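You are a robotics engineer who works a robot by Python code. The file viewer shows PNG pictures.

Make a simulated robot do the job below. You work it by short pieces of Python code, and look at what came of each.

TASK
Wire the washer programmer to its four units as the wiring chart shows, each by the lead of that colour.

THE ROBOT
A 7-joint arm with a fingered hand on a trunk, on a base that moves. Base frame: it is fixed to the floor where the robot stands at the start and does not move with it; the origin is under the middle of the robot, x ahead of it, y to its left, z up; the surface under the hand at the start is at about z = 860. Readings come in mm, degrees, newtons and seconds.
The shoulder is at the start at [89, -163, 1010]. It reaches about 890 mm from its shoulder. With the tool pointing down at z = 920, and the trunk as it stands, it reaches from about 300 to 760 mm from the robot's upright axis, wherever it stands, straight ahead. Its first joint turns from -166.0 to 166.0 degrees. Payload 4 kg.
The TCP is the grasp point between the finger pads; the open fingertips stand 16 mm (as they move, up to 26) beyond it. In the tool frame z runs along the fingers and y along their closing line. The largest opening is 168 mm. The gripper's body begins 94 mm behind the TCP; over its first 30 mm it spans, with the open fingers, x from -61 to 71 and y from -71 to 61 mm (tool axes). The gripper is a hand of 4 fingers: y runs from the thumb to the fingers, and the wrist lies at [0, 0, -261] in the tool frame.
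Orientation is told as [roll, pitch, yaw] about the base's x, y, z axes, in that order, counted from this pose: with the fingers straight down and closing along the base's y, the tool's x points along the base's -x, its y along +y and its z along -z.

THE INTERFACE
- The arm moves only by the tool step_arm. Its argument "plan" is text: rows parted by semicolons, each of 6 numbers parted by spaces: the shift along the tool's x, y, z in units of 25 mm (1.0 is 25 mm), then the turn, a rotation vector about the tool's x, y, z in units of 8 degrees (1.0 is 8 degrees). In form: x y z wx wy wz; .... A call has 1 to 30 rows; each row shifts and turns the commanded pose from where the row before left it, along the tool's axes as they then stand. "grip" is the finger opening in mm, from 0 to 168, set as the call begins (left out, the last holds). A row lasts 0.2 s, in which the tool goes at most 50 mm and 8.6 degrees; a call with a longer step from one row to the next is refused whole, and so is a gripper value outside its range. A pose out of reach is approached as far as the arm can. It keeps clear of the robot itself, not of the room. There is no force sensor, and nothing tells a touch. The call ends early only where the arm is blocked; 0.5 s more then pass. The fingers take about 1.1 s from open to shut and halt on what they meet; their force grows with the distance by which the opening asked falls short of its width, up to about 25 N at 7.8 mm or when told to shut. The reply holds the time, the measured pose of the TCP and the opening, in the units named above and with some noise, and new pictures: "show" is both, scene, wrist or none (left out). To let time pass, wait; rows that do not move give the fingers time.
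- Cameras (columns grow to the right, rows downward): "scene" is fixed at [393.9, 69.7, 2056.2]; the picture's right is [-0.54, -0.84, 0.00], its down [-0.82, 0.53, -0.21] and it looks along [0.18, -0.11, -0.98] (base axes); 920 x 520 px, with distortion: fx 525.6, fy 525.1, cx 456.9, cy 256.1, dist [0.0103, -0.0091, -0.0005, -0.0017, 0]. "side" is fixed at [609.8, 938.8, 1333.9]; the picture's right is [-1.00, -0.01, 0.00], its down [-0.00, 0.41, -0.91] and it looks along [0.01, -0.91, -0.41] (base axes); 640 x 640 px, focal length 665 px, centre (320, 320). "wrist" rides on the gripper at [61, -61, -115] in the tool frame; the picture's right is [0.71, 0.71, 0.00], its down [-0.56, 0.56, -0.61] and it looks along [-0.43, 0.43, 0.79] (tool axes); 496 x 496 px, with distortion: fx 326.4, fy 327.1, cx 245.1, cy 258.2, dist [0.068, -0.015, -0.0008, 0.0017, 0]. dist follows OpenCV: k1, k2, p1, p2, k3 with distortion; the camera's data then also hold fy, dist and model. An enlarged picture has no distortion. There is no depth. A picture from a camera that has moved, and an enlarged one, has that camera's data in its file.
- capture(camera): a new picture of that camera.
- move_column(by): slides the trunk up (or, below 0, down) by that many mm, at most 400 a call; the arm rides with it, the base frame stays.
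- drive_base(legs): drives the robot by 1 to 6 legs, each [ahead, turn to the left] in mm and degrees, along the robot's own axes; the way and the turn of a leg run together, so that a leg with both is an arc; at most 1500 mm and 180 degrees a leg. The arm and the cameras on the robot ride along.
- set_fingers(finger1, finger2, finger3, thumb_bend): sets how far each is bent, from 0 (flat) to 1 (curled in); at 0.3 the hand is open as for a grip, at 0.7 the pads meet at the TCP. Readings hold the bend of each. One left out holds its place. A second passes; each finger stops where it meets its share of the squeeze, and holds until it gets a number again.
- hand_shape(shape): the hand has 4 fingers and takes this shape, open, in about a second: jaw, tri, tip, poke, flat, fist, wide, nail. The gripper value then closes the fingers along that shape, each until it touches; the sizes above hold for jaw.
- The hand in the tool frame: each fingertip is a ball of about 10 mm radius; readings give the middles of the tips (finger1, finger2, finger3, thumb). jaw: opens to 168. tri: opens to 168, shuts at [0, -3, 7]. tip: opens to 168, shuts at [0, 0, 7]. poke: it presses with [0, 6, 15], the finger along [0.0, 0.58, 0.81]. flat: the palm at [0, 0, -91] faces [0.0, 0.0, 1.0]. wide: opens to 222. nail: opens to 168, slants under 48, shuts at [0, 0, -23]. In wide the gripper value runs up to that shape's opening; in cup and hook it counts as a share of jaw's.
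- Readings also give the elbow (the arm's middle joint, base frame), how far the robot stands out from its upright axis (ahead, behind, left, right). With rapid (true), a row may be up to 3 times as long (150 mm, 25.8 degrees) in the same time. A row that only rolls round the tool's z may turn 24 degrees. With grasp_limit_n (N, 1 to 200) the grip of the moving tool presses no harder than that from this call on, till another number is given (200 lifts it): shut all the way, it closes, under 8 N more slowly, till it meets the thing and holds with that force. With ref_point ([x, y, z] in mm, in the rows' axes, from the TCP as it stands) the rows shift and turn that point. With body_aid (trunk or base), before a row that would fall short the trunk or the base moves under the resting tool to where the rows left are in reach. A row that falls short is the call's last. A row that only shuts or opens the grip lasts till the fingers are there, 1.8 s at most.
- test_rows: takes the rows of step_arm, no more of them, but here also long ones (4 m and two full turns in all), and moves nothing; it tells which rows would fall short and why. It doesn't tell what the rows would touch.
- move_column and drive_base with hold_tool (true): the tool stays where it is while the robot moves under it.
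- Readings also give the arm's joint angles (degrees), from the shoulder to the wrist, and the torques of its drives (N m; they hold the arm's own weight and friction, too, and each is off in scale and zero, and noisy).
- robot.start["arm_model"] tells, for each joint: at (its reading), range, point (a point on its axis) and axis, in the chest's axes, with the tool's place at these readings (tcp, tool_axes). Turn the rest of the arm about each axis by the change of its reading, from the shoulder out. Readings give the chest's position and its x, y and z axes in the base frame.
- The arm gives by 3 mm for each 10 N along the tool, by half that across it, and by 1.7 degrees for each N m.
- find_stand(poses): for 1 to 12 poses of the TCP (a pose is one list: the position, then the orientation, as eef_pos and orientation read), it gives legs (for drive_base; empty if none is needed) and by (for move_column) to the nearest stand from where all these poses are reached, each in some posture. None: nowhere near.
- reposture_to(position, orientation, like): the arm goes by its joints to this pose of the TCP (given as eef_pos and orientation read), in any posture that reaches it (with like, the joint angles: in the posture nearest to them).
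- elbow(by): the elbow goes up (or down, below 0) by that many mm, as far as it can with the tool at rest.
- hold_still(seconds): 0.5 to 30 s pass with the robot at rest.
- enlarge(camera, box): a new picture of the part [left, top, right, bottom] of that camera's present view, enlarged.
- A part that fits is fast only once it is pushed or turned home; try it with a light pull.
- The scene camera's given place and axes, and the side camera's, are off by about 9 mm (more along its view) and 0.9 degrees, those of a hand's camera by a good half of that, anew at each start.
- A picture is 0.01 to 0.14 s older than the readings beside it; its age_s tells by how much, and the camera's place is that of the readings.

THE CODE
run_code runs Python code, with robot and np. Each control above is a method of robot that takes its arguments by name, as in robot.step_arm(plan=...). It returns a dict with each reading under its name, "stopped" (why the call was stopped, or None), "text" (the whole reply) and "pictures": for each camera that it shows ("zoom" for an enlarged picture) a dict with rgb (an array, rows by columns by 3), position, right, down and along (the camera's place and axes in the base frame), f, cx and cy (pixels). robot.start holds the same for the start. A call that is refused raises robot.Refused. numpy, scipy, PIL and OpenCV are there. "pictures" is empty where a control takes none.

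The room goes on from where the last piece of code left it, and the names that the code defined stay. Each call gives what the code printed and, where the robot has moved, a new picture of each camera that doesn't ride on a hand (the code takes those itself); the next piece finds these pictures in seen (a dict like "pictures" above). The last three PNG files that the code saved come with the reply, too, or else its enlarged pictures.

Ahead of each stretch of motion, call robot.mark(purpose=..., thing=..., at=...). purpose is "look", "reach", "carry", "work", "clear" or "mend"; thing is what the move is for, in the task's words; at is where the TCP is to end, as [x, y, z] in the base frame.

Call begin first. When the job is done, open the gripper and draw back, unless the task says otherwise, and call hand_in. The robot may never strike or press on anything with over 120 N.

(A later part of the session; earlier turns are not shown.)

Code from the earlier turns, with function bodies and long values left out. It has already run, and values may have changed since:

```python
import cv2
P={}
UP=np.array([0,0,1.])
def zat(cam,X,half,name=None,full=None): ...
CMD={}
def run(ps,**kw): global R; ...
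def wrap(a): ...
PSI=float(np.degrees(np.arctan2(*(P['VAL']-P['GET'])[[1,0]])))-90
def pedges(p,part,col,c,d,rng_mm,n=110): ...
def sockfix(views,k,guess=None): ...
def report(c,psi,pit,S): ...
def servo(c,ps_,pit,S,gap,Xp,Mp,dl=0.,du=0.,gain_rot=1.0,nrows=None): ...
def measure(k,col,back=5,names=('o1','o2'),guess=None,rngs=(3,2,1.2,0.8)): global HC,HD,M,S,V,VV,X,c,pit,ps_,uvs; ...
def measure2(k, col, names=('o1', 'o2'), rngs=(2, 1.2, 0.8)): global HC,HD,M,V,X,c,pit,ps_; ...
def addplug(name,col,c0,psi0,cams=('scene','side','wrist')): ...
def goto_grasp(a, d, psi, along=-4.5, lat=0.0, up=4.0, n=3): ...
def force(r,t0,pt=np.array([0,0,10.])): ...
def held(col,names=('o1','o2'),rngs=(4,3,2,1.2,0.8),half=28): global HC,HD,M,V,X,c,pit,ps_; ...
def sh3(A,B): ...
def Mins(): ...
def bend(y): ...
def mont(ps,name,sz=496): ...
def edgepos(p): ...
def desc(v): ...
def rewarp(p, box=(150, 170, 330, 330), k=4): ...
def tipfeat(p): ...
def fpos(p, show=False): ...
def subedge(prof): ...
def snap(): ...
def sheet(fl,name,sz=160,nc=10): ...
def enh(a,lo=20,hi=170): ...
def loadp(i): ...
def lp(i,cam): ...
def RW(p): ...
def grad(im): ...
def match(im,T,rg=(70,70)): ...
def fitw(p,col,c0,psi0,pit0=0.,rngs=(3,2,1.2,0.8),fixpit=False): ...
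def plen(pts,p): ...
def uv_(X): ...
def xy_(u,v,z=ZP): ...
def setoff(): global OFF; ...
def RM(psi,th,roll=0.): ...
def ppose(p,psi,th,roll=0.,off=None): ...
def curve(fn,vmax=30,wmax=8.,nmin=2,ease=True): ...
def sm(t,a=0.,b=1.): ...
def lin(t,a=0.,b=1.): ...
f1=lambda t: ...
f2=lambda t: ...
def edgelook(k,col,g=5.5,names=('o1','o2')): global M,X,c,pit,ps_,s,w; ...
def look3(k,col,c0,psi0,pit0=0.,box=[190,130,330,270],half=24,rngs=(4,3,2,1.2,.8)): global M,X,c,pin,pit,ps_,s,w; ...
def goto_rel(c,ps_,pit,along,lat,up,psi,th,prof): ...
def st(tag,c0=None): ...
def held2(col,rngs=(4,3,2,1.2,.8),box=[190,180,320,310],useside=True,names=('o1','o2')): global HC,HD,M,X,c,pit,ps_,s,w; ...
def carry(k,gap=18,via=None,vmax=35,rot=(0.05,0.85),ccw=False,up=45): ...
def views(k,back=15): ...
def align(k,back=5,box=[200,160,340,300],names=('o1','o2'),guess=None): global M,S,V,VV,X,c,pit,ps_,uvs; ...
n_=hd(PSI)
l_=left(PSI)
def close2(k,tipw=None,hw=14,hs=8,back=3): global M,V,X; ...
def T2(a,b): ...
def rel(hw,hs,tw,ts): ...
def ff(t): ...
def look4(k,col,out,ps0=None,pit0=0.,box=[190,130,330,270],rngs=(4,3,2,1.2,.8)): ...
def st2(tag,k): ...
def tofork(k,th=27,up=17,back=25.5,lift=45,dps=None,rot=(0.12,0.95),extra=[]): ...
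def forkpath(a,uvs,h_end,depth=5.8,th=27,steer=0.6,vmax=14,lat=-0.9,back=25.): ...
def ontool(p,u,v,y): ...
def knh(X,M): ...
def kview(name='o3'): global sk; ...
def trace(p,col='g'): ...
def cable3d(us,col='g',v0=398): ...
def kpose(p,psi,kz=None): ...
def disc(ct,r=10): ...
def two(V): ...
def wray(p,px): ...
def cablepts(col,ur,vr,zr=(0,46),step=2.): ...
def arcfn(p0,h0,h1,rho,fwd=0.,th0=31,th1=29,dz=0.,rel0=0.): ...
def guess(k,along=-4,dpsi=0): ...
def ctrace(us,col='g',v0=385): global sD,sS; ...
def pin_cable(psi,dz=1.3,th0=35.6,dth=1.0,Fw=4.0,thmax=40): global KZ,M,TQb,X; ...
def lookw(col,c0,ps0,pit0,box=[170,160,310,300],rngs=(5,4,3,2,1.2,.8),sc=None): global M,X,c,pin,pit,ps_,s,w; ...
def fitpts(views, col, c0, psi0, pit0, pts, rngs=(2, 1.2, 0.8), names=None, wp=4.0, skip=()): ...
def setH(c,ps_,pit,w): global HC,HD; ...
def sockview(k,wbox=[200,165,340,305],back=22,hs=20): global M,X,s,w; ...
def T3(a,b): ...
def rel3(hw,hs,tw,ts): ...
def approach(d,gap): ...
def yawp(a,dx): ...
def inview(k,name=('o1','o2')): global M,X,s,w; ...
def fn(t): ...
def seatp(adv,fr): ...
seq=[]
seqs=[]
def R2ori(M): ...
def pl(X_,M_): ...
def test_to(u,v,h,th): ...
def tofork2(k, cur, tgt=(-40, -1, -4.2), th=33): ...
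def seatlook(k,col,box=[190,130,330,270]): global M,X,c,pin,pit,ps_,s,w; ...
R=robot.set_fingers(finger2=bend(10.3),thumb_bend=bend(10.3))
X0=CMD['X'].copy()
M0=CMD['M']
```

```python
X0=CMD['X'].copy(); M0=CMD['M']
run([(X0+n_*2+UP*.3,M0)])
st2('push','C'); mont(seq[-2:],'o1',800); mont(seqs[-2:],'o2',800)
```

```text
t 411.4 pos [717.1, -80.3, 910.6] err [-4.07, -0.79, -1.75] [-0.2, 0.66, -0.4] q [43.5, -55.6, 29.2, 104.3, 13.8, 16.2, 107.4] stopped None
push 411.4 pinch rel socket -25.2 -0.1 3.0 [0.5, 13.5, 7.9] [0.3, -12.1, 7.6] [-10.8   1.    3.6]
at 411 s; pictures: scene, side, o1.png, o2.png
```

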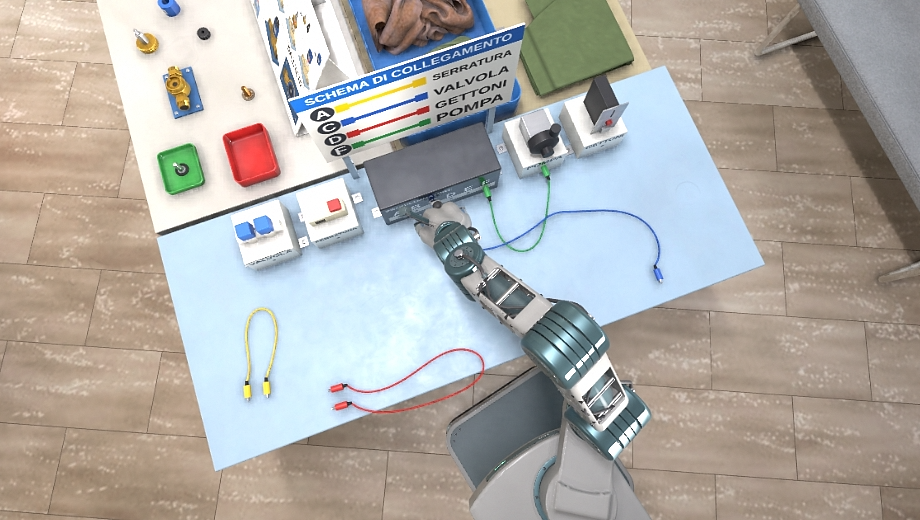

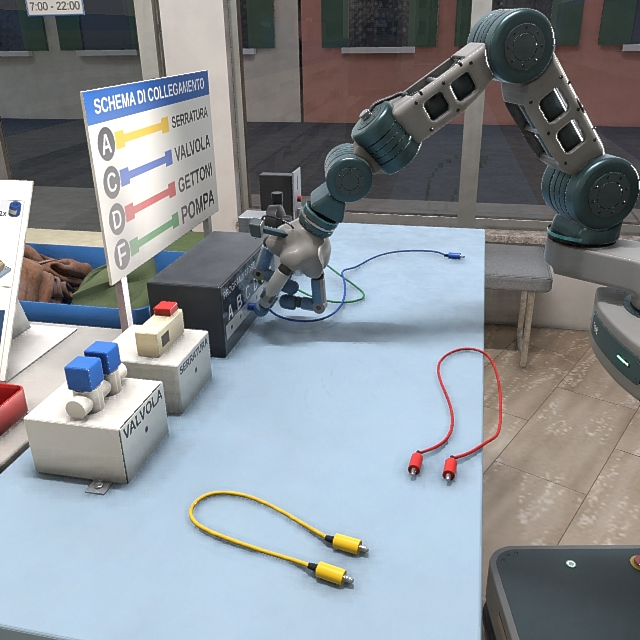

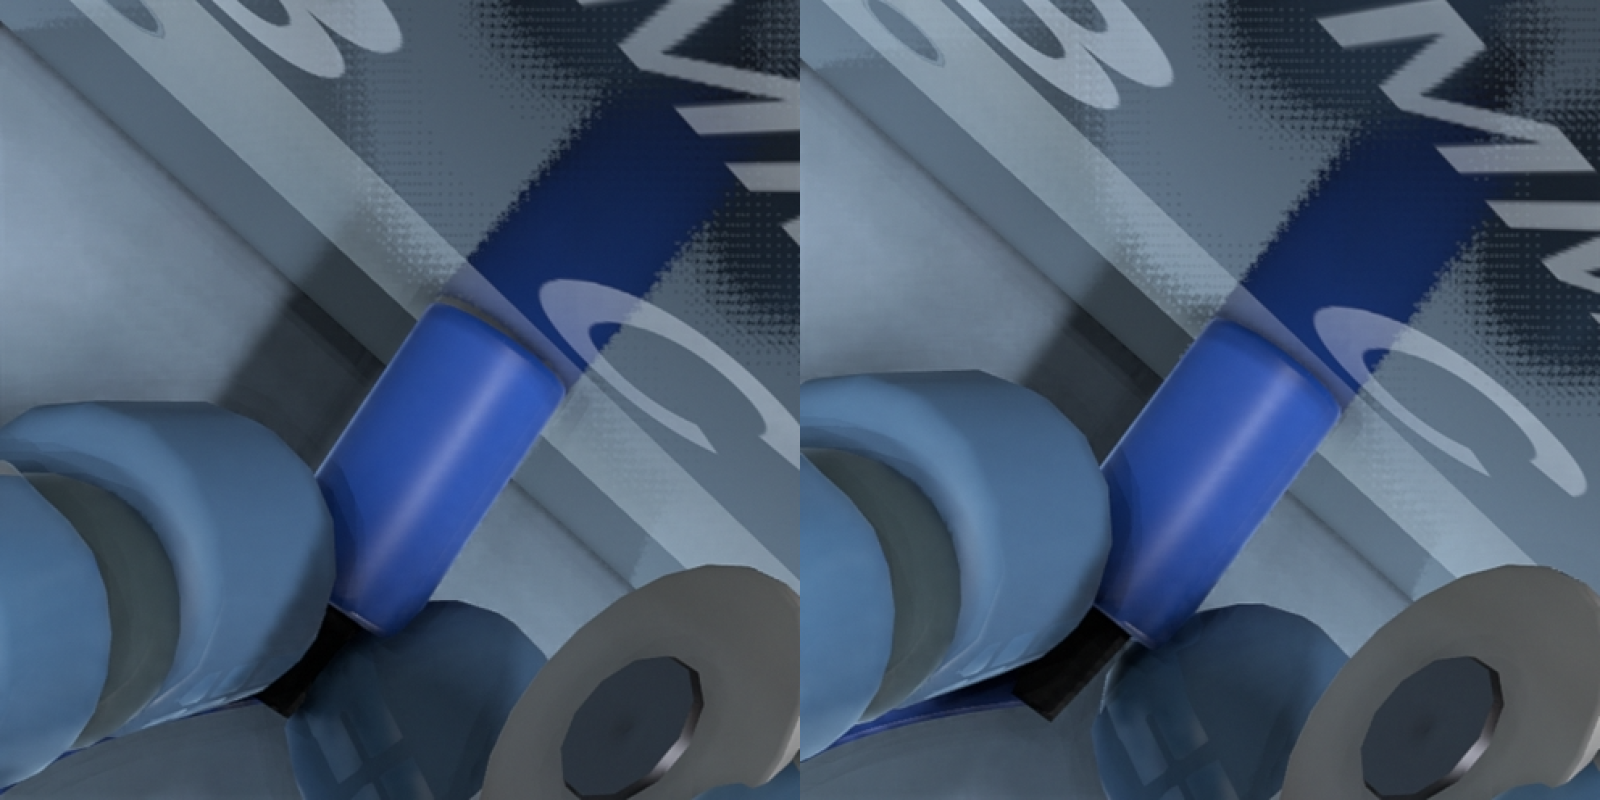

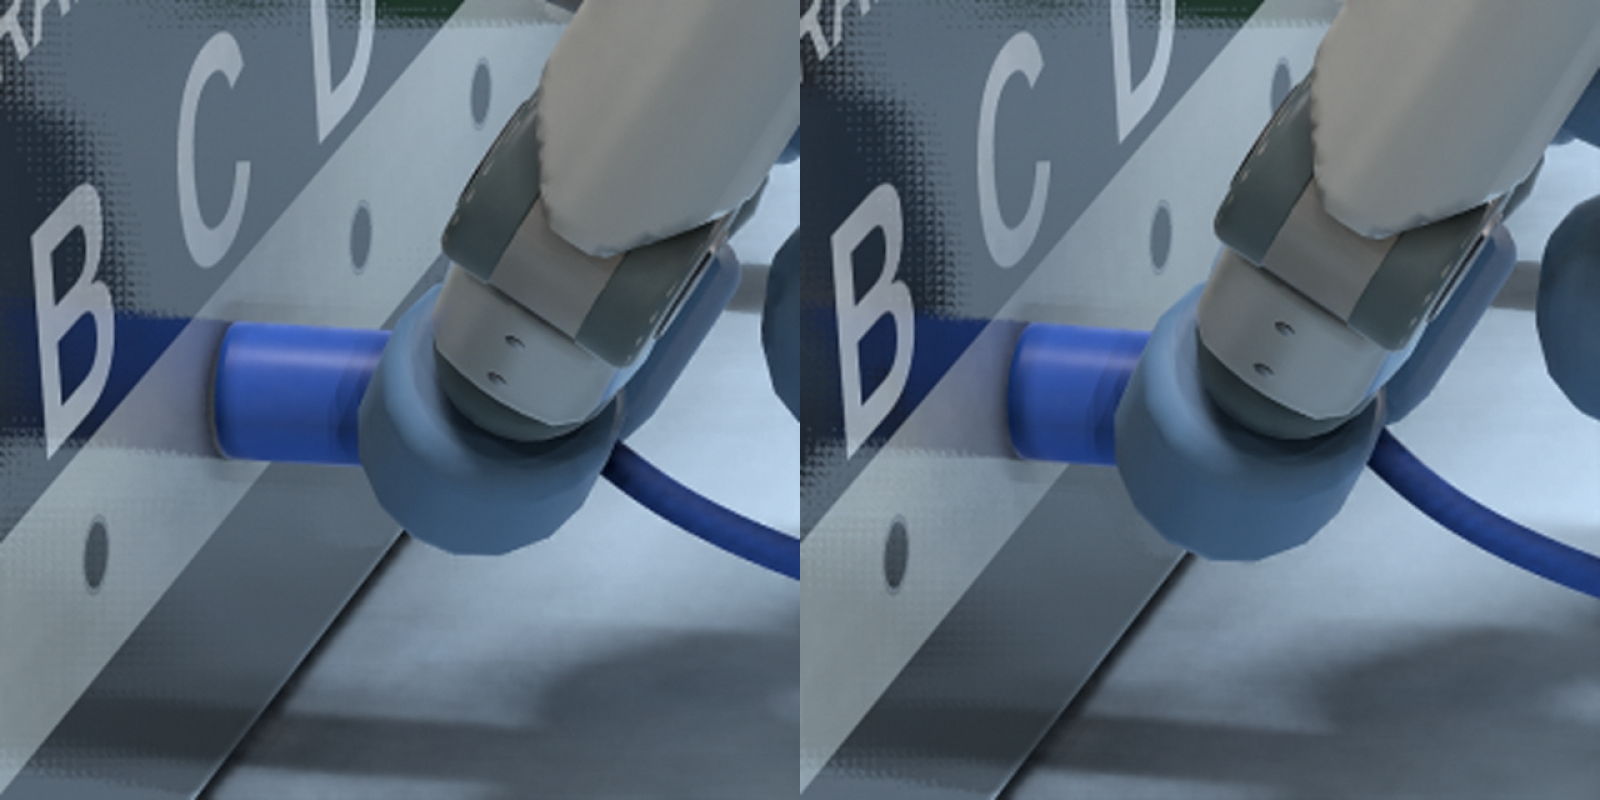

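```python
X0=CMD['X'].copy(); M0=CMD['M']
run([(X0+n_*1.2-UP*1.2,M0),(X0+n_*2.2-UP*2.4,M0)])
st2('push','C')
X0=CMD['X'].copy()
run([(X0-n_*3-UP*.3,M0),(X0-n_*6-UP*.6,M0)])
st2('pull','C'); mont(seq[-2:],'o1',800); mont(seqs[-2:],'o2',800)
```

```text
t 412.4 pos [724.1, -83.3, 907.1] err [0.78, -3.31, -2.85] [-0.22, 0.15, -0.45] q [43.2, -55.0, 30.3, 103.2, 13.7, 15.7, 107.1] stopped None
push 412.4 pinch rel socket -16.2 0.2 -1.0 [0.4, 15.4, 9.0] [0.3, -13.7, 5.3] [ 0.9 -0.1 -0.5]
t 413.4 pos [719.8, -82.8, 906.5] err [2.34, -4.1, -2.85] [-0.08, 0.02, -0.24] q [43.6, -55.6, 29.6, 104.6, 13.8, 14.9, 107.5] stopped None
pull 413.4 pinch rel socket -22.7 -1.3 0.3 [0.3, 12.3, 6.4] [0.0, -15.0, 10.2] [ 7.6  0.4 -2.1]
at 413 s; pictures: scene, side, o1.png, o2.png
```

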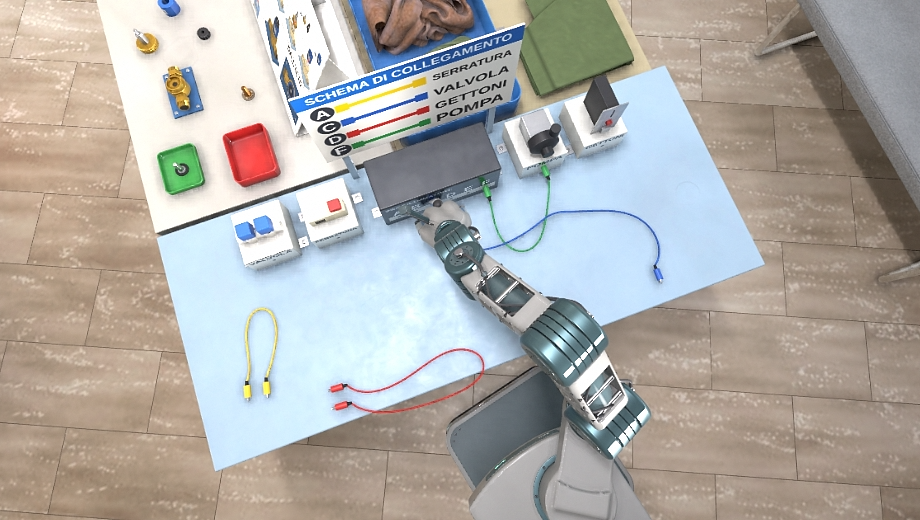

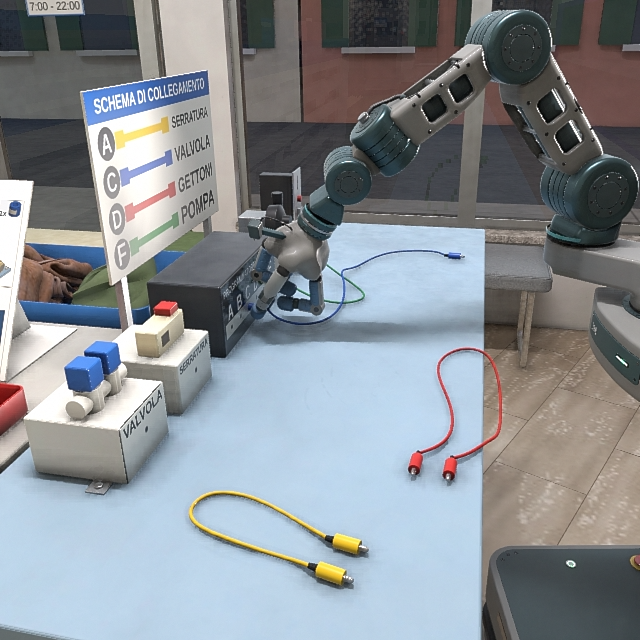

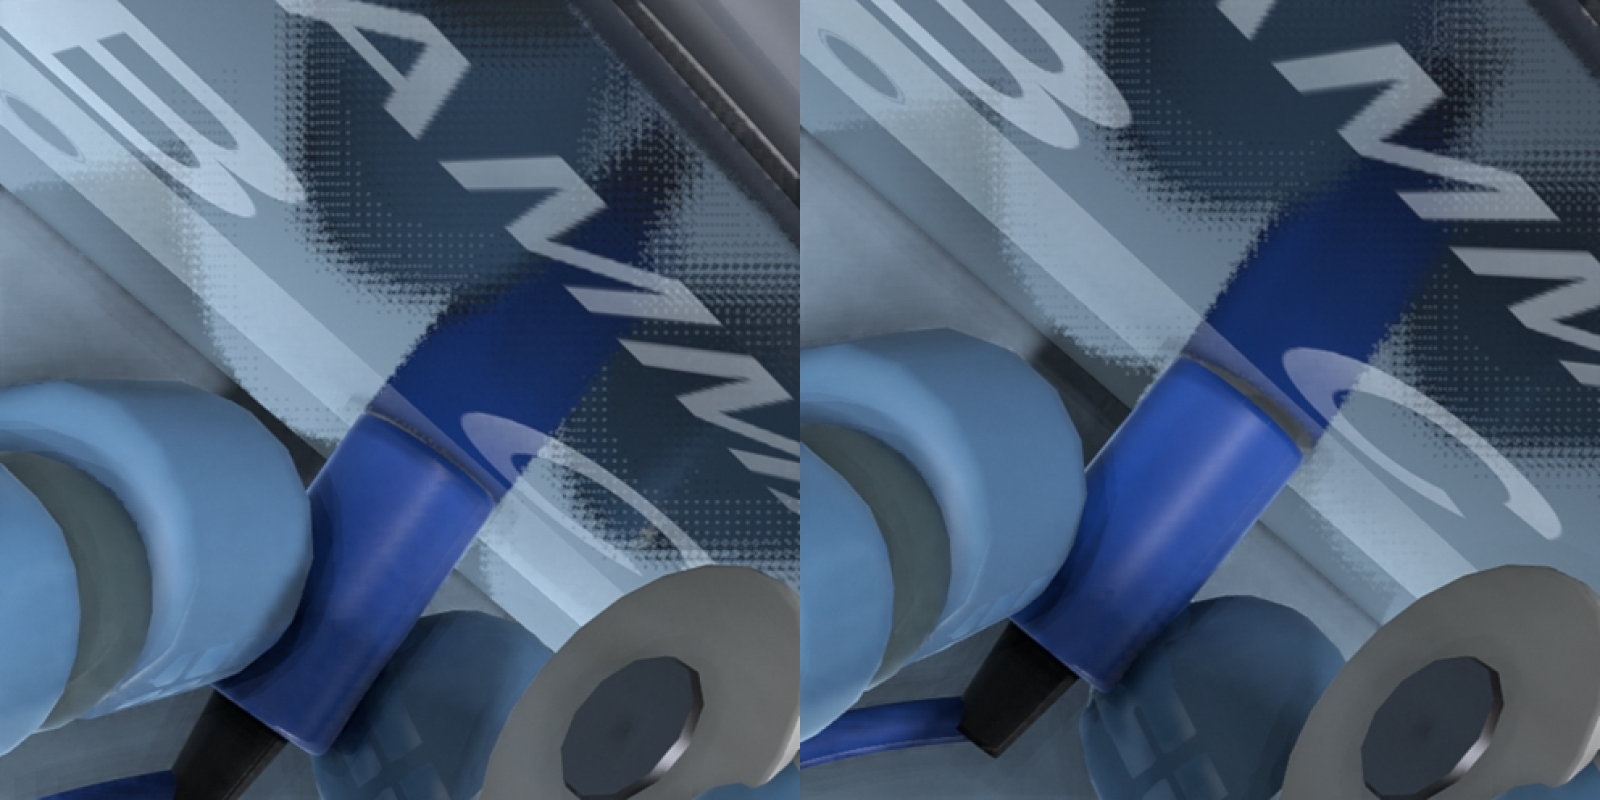

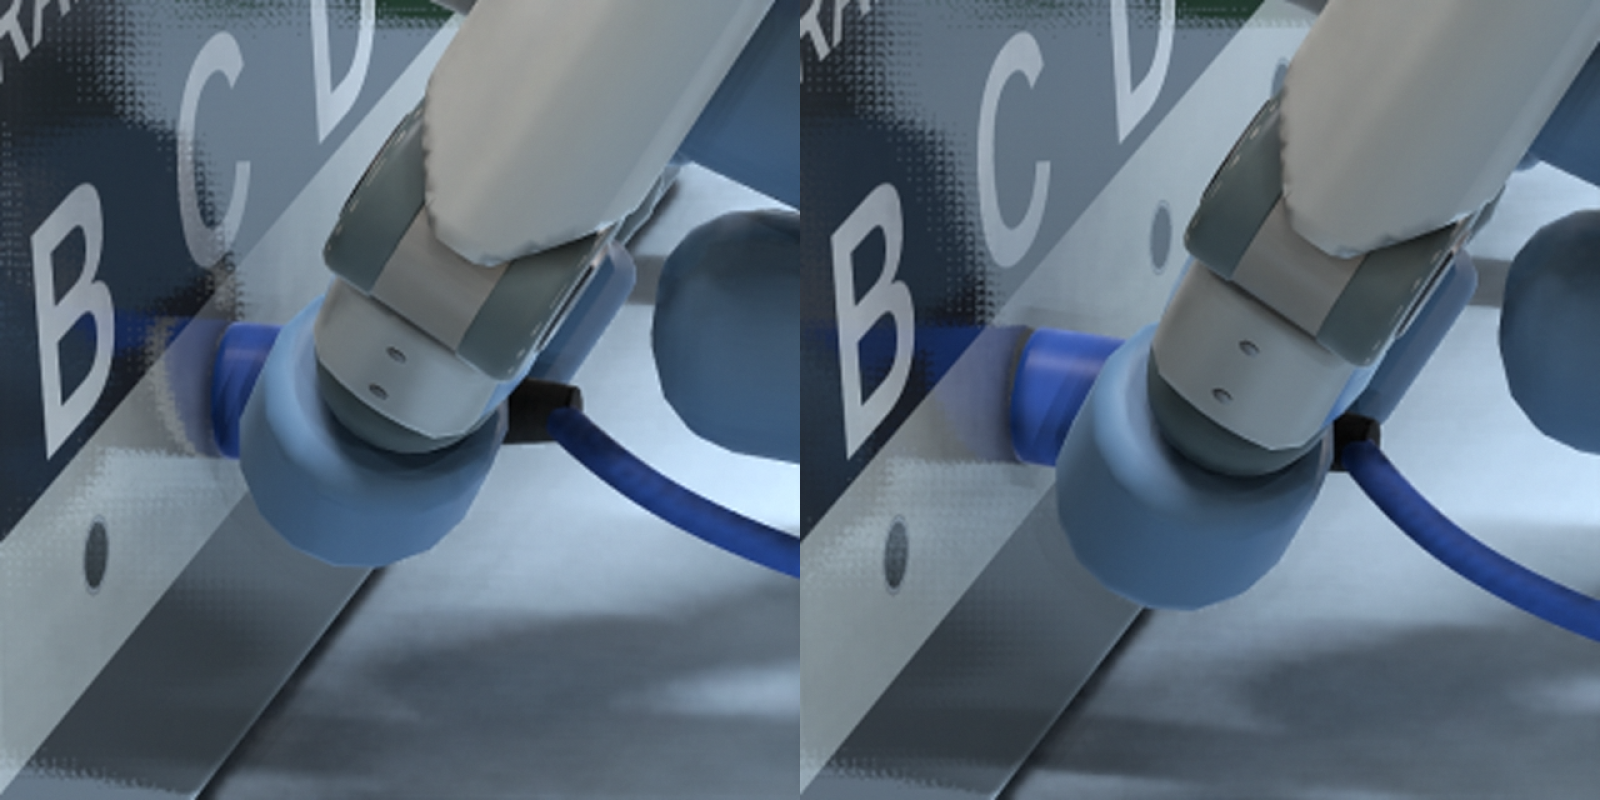

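```python
X0=CMD['X'].copy(); M0=CMD['M']
run([(X0+n_*3+UP*.3,M0),(X0+n_*6.5+UP*.6,M0)])
st2('push','C')
R=robot.set_fingers(finger2=bend(20),thumb_bend=bend(20))
st2('open','C'); mont(seq[-2:],'o1',800); mont(seqs[-2:],'o2',800)
mont([zat('side',P['F']-n_*15,16),zat('side',P['POM']-n_*15,16)],'o3',800)
```

```text
t 414.4 pos [721.1, -82.6, 907.1] err [-2.71, -2.51, -2.85] [-0.16, 0.45, -0.25] q [43.1, -54.9, 30.3, 103.5, 13.7, 15.8, 107.1] stopped None
push 414.4 pinch rel socket -19.5 -0.7 -1.7 [-0.5, 16.0, 8.5] [0.0, -11.1, 4.6] [-6.6  0.4  1.7]
open 415.6 pinch rel socket -15.7 0.4 -1.6 [0.5, 20.5, 6.0] [0.7, -19.7, 5.6] [ 2.   0.9 -2. ]
at 416 s; pictures: scene, side, o1.png, o2.png, o3.png
```

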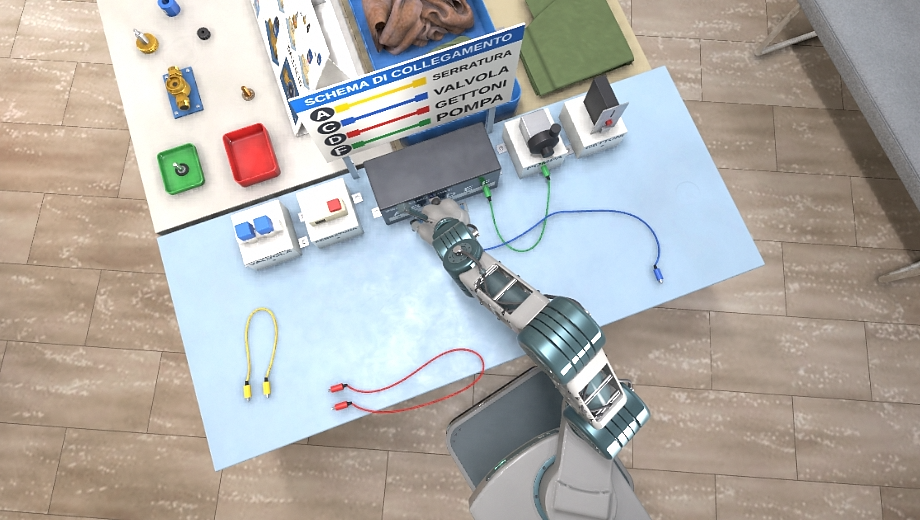

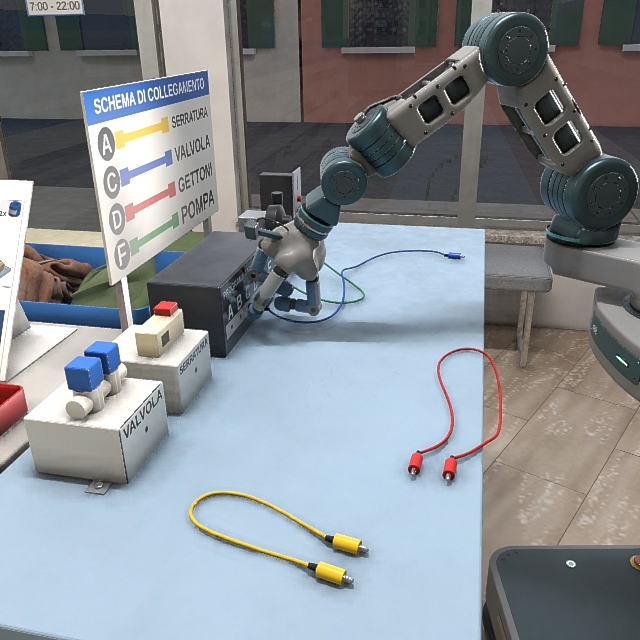

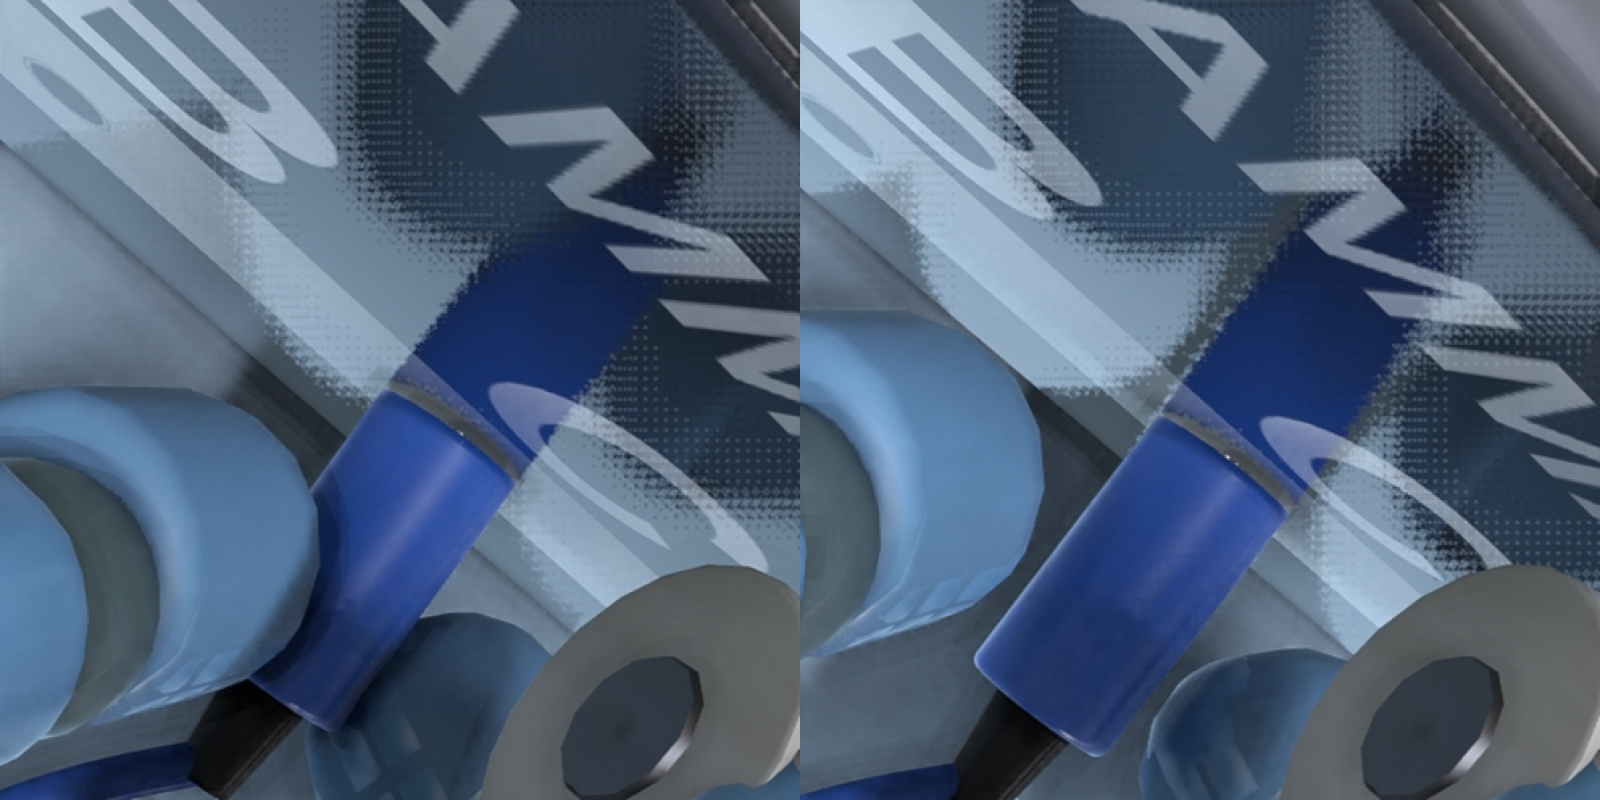

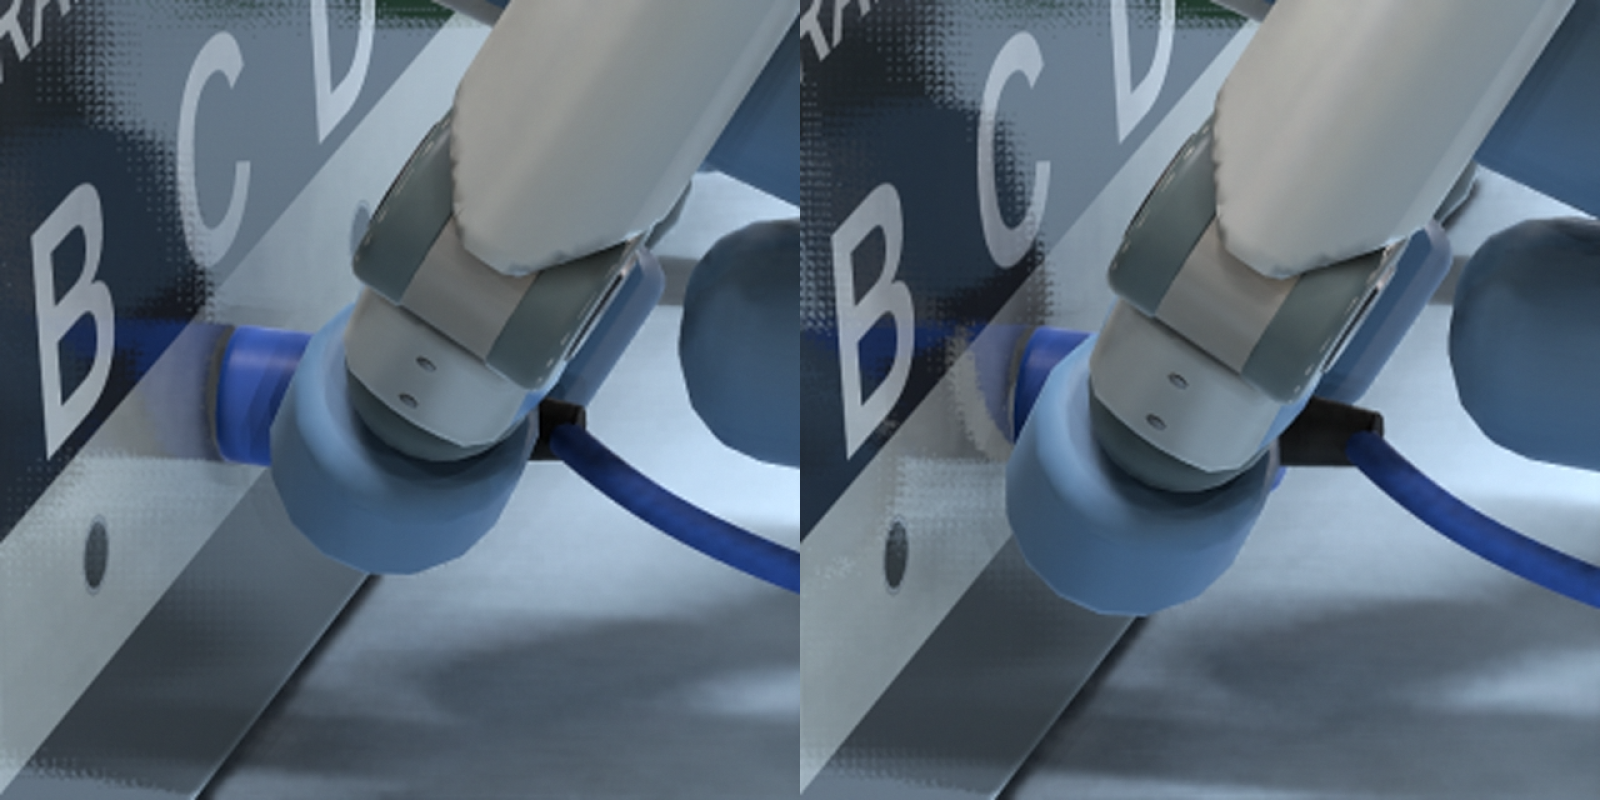

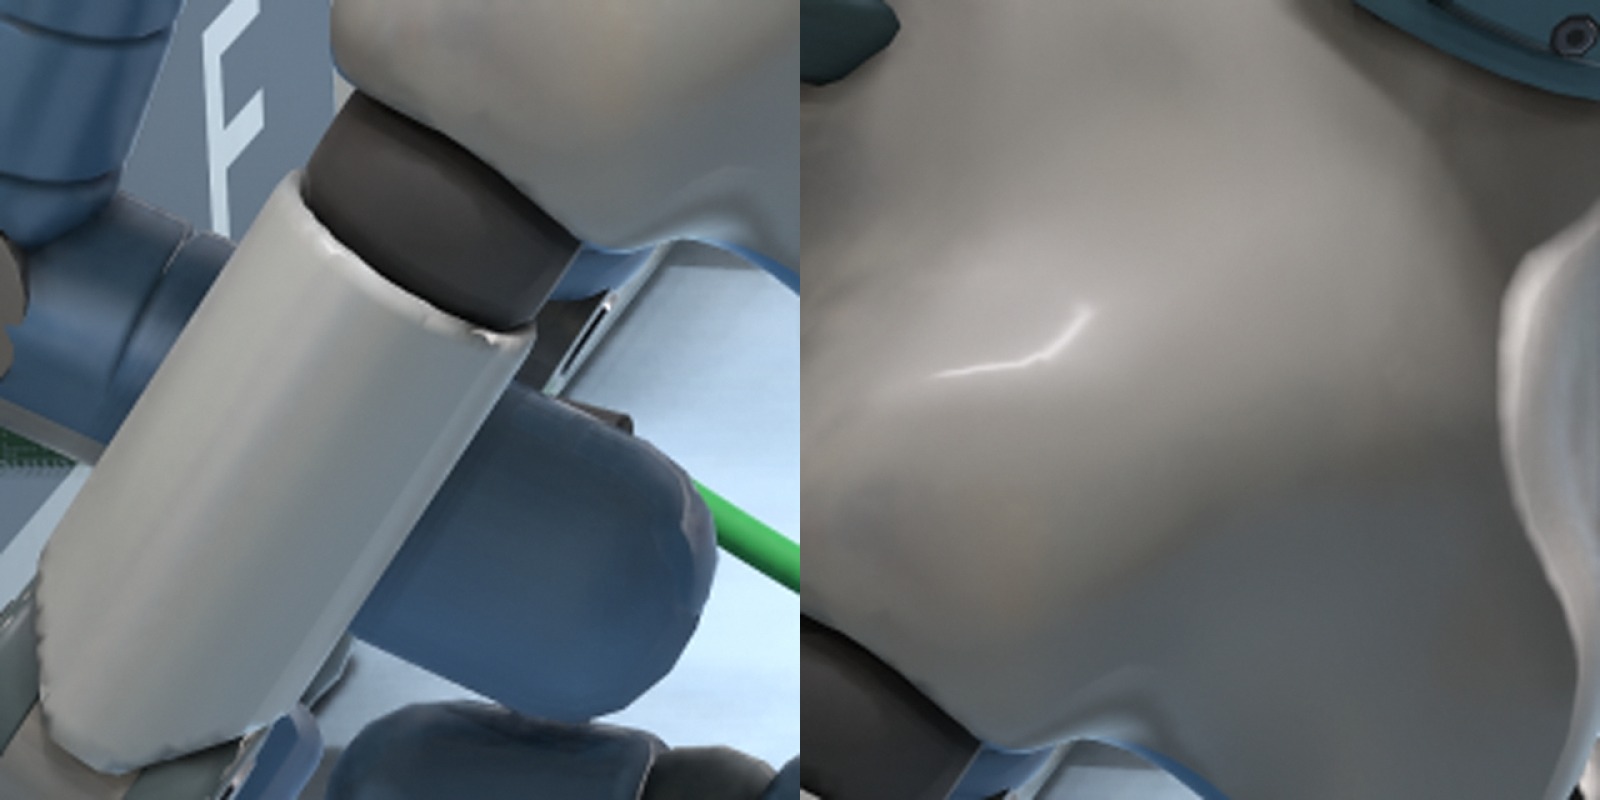

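```python
robot.mark(purpose='work',thing='press the blue plug home in socket C again',at=(CMD['X']-n_*4).round().tolist())
X0=CMD['X'].copy(); M0=CMD['M']
run([(X0-n_*7,M0),(X0-n_*15,M0),(X0-n_*20.5+UP*.2,M0)])
R=robot.set_fingers(finger2=bend(10.0),thumb_bend=bend(10.0)); TQb=np.array(R['joint torques'])
c=P['C']-n_*13.6-UP*.7; ps_=PSI; pit=2.5
st2('fork','C'); r=seatlook('C','b')
```

```text
t 416.6 pos [705.3, -78.5, 905.9] err [1.52, -2.81, -4.25] [-0.16, 0.04, -0.19] q [44.0, -57.3, 27.5, 108.2, 14.3, 13.7, 108.7] stopped None
fork 417.9 pinch rel socket -38.5 0.2 -1.1 [-0.4, 9.9, 6.1] [0.0, -13.1, 6.9] [0. 0. 0.]
edges [('wrist', 'body', 109), ('wrist', 'boot', 33), ('side', 'body', 86), ('side', 'boot', 5)] med res 0.086 rp 6.72
psi -9.8 pit 3.7 tip rel 9.0 1.7 1.1 pinch rel rear centre -12.8 0.1 0.1 [-0.4, 9.9, 6.1] [0.0, -13.1, 6.9]
at 418 s; pictures: scene, side, o1.png, o2.png
```

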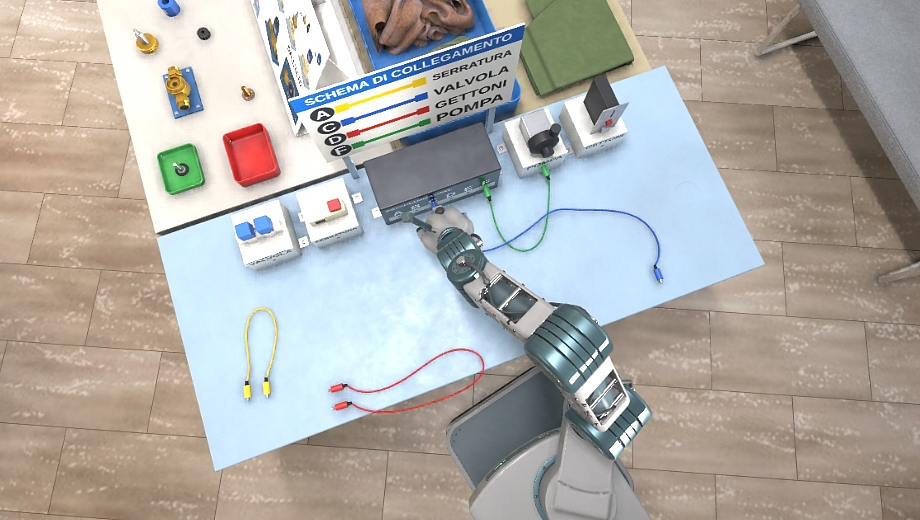

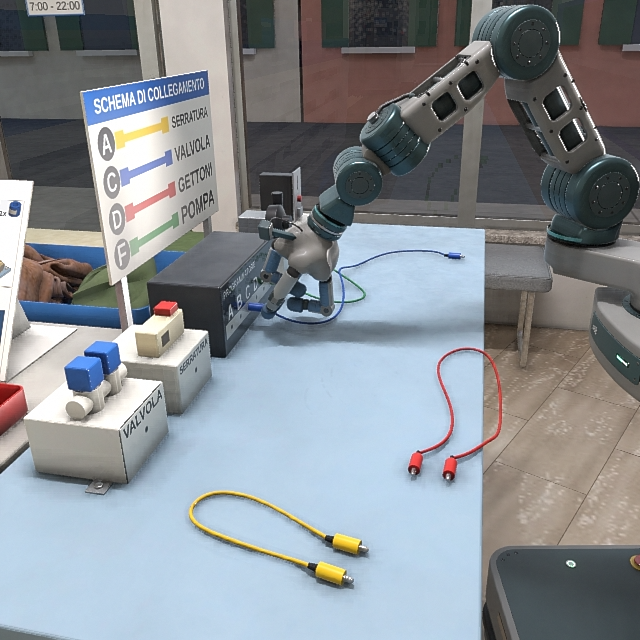

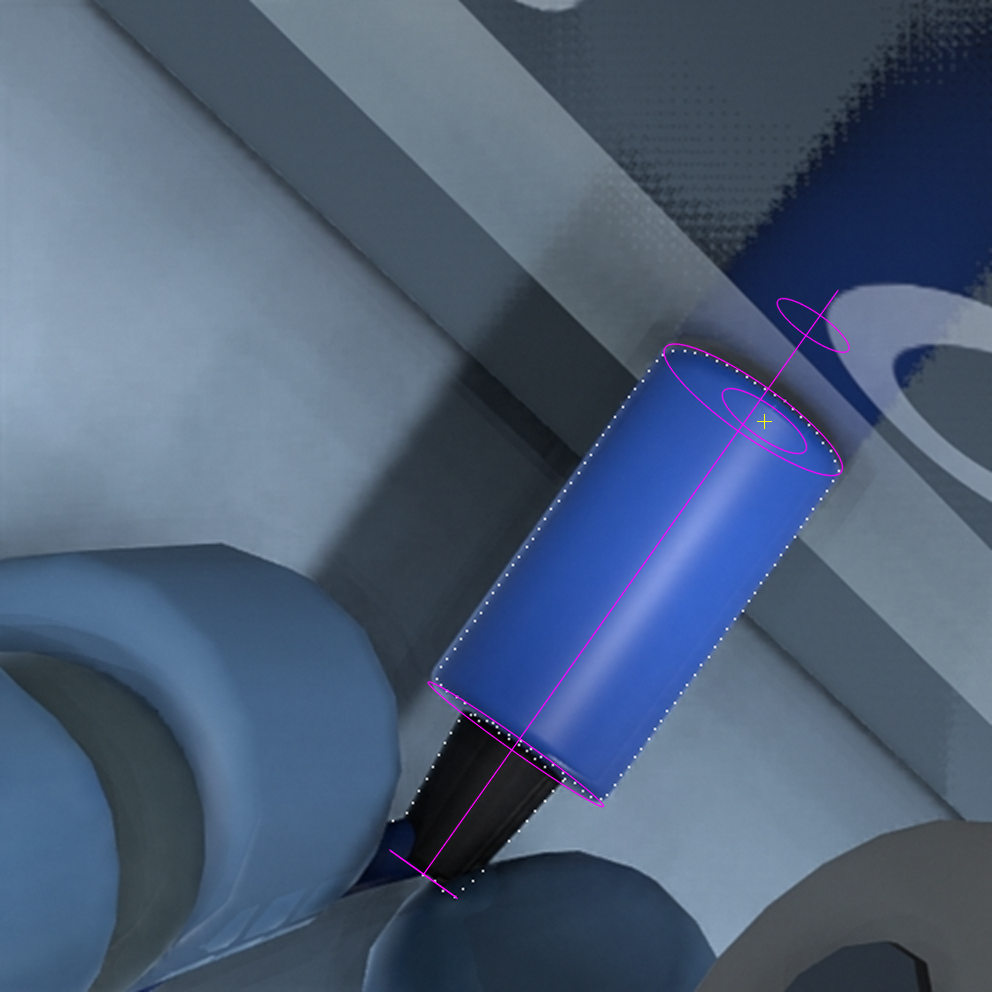

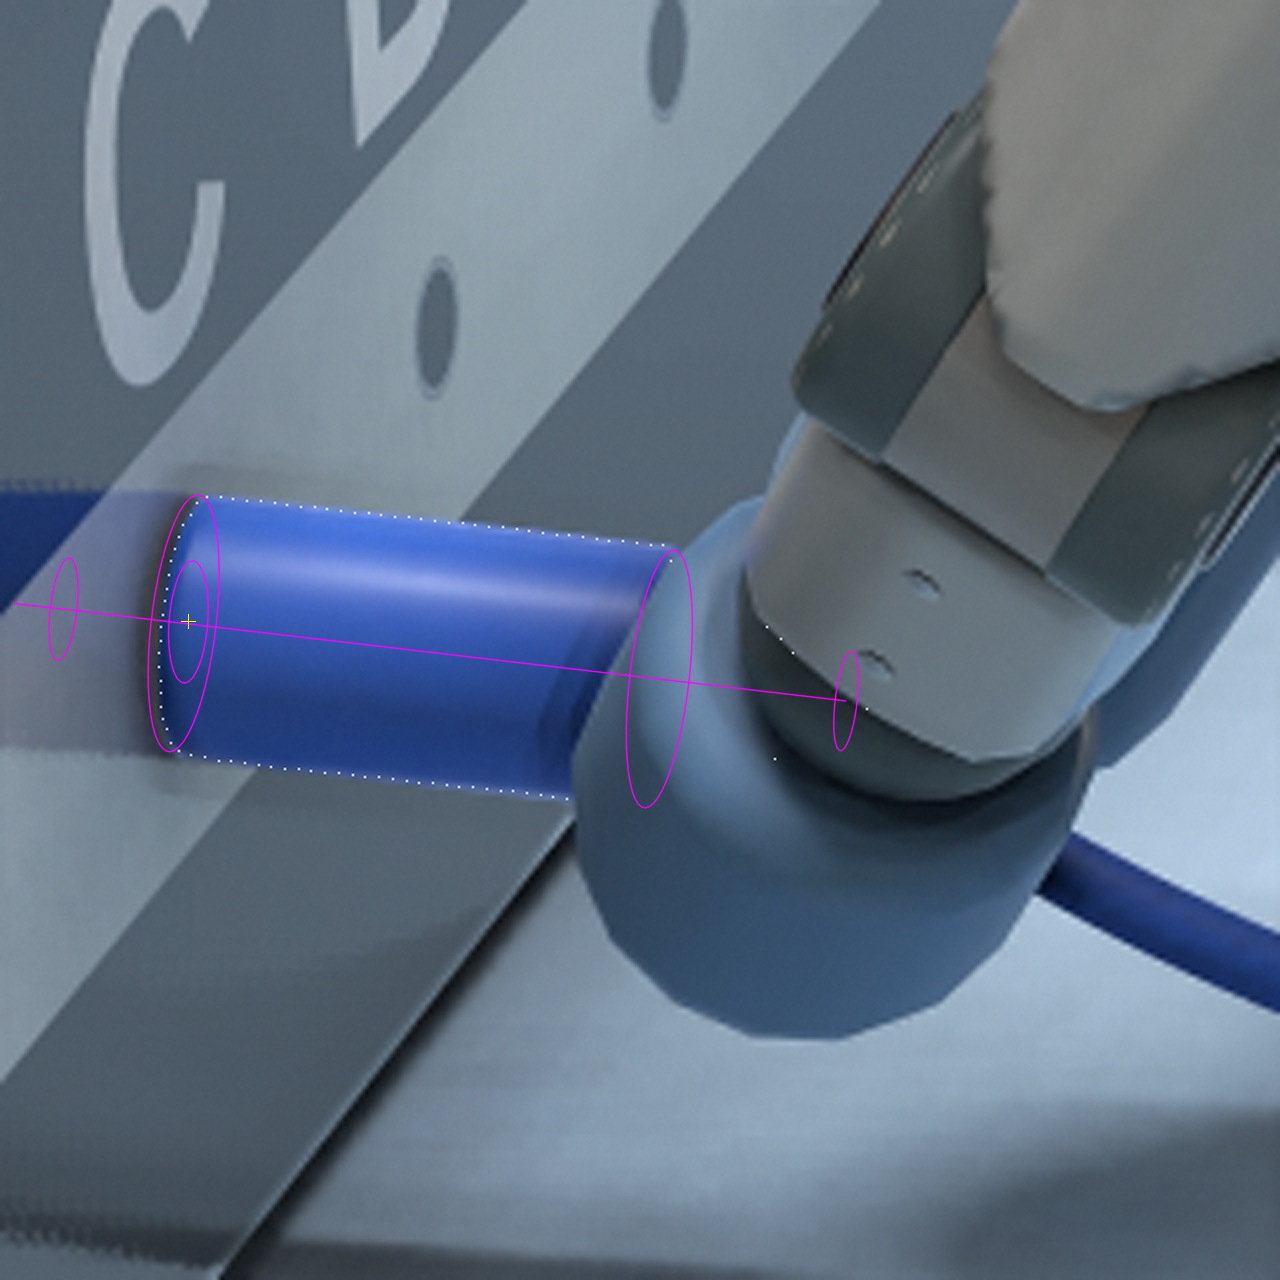

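```python
X0=CMD['X'].copy(); M0=CMD['M']
run([(X0+n_*a_+UP*b_+l_*c_,M0) for a_,b_,c_ in [(4,0,0),(8,.2,0),(12,.5,0),(15,.8,.1),(17.5,1.1,.2)]])
st2('push','C'); mont(seq[-2:],'o1',800); mont(seqs[-2:],'o2',800)
def frontx(p,col,rows=(0.46,0.52)):
    im=cv2.resize(p['rgb'],(800,800),interpolation=cv2.INTER_AREA).astype(float); r=im[int(800*rows[0]):int(800*rows[1])].mean(0)
    return r
for s_ in seqs[-9:]:
    r=frontx(s_,'b'); print(np.round(r[200:232:2,2]-r[200:232:2,0]).astype(int))
```

```text
t 419.5 pos [715.0, -78.3, 907.8] err [-5.92, 0.95, -3.45] [-0.14, 0.95, -0.3] q [42.8, -55.0, 29.2, 104.8, 13.7, 16.1, 107.4] stopped None
push 419.5 pinch rel socket -28.1 2.8 0.3 [0.0, 14.4, 5.9] [0.4, -9.0, 6.7] [-23.4   0.7   7.5]
[ 26  19  13   9   8   7   7   7   8   7   9  23  51  88 104 108]
[31 29 26 24 20 14 16 31 61 79 85 86 88 91 95 98]
[30 28 27 34 50 70 75 76 75 76 78 81 85 90 94 97]
[33 32 30 28 27 35 49 61 65 64 63 62 63 67 70 71]
[ 33  31  29  26  24  29  45  62  77  83  86  87  90  94  97 100]
[32 29 26 21 14  9  8 11 29 51 71 79 82 85 87 89]
[32 30 29 26 20 12 14 25 44 54 60 60 60 62 64 66]
[ 31  28  25  19  14   8   7  12  34  60  84  92  96  99 101 103]
[32 30 28 25 26 40 61 76 80 80 81 83 86 91 94 97]
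at 419 s; pictures: scene, side, o1.png, o2.png
```

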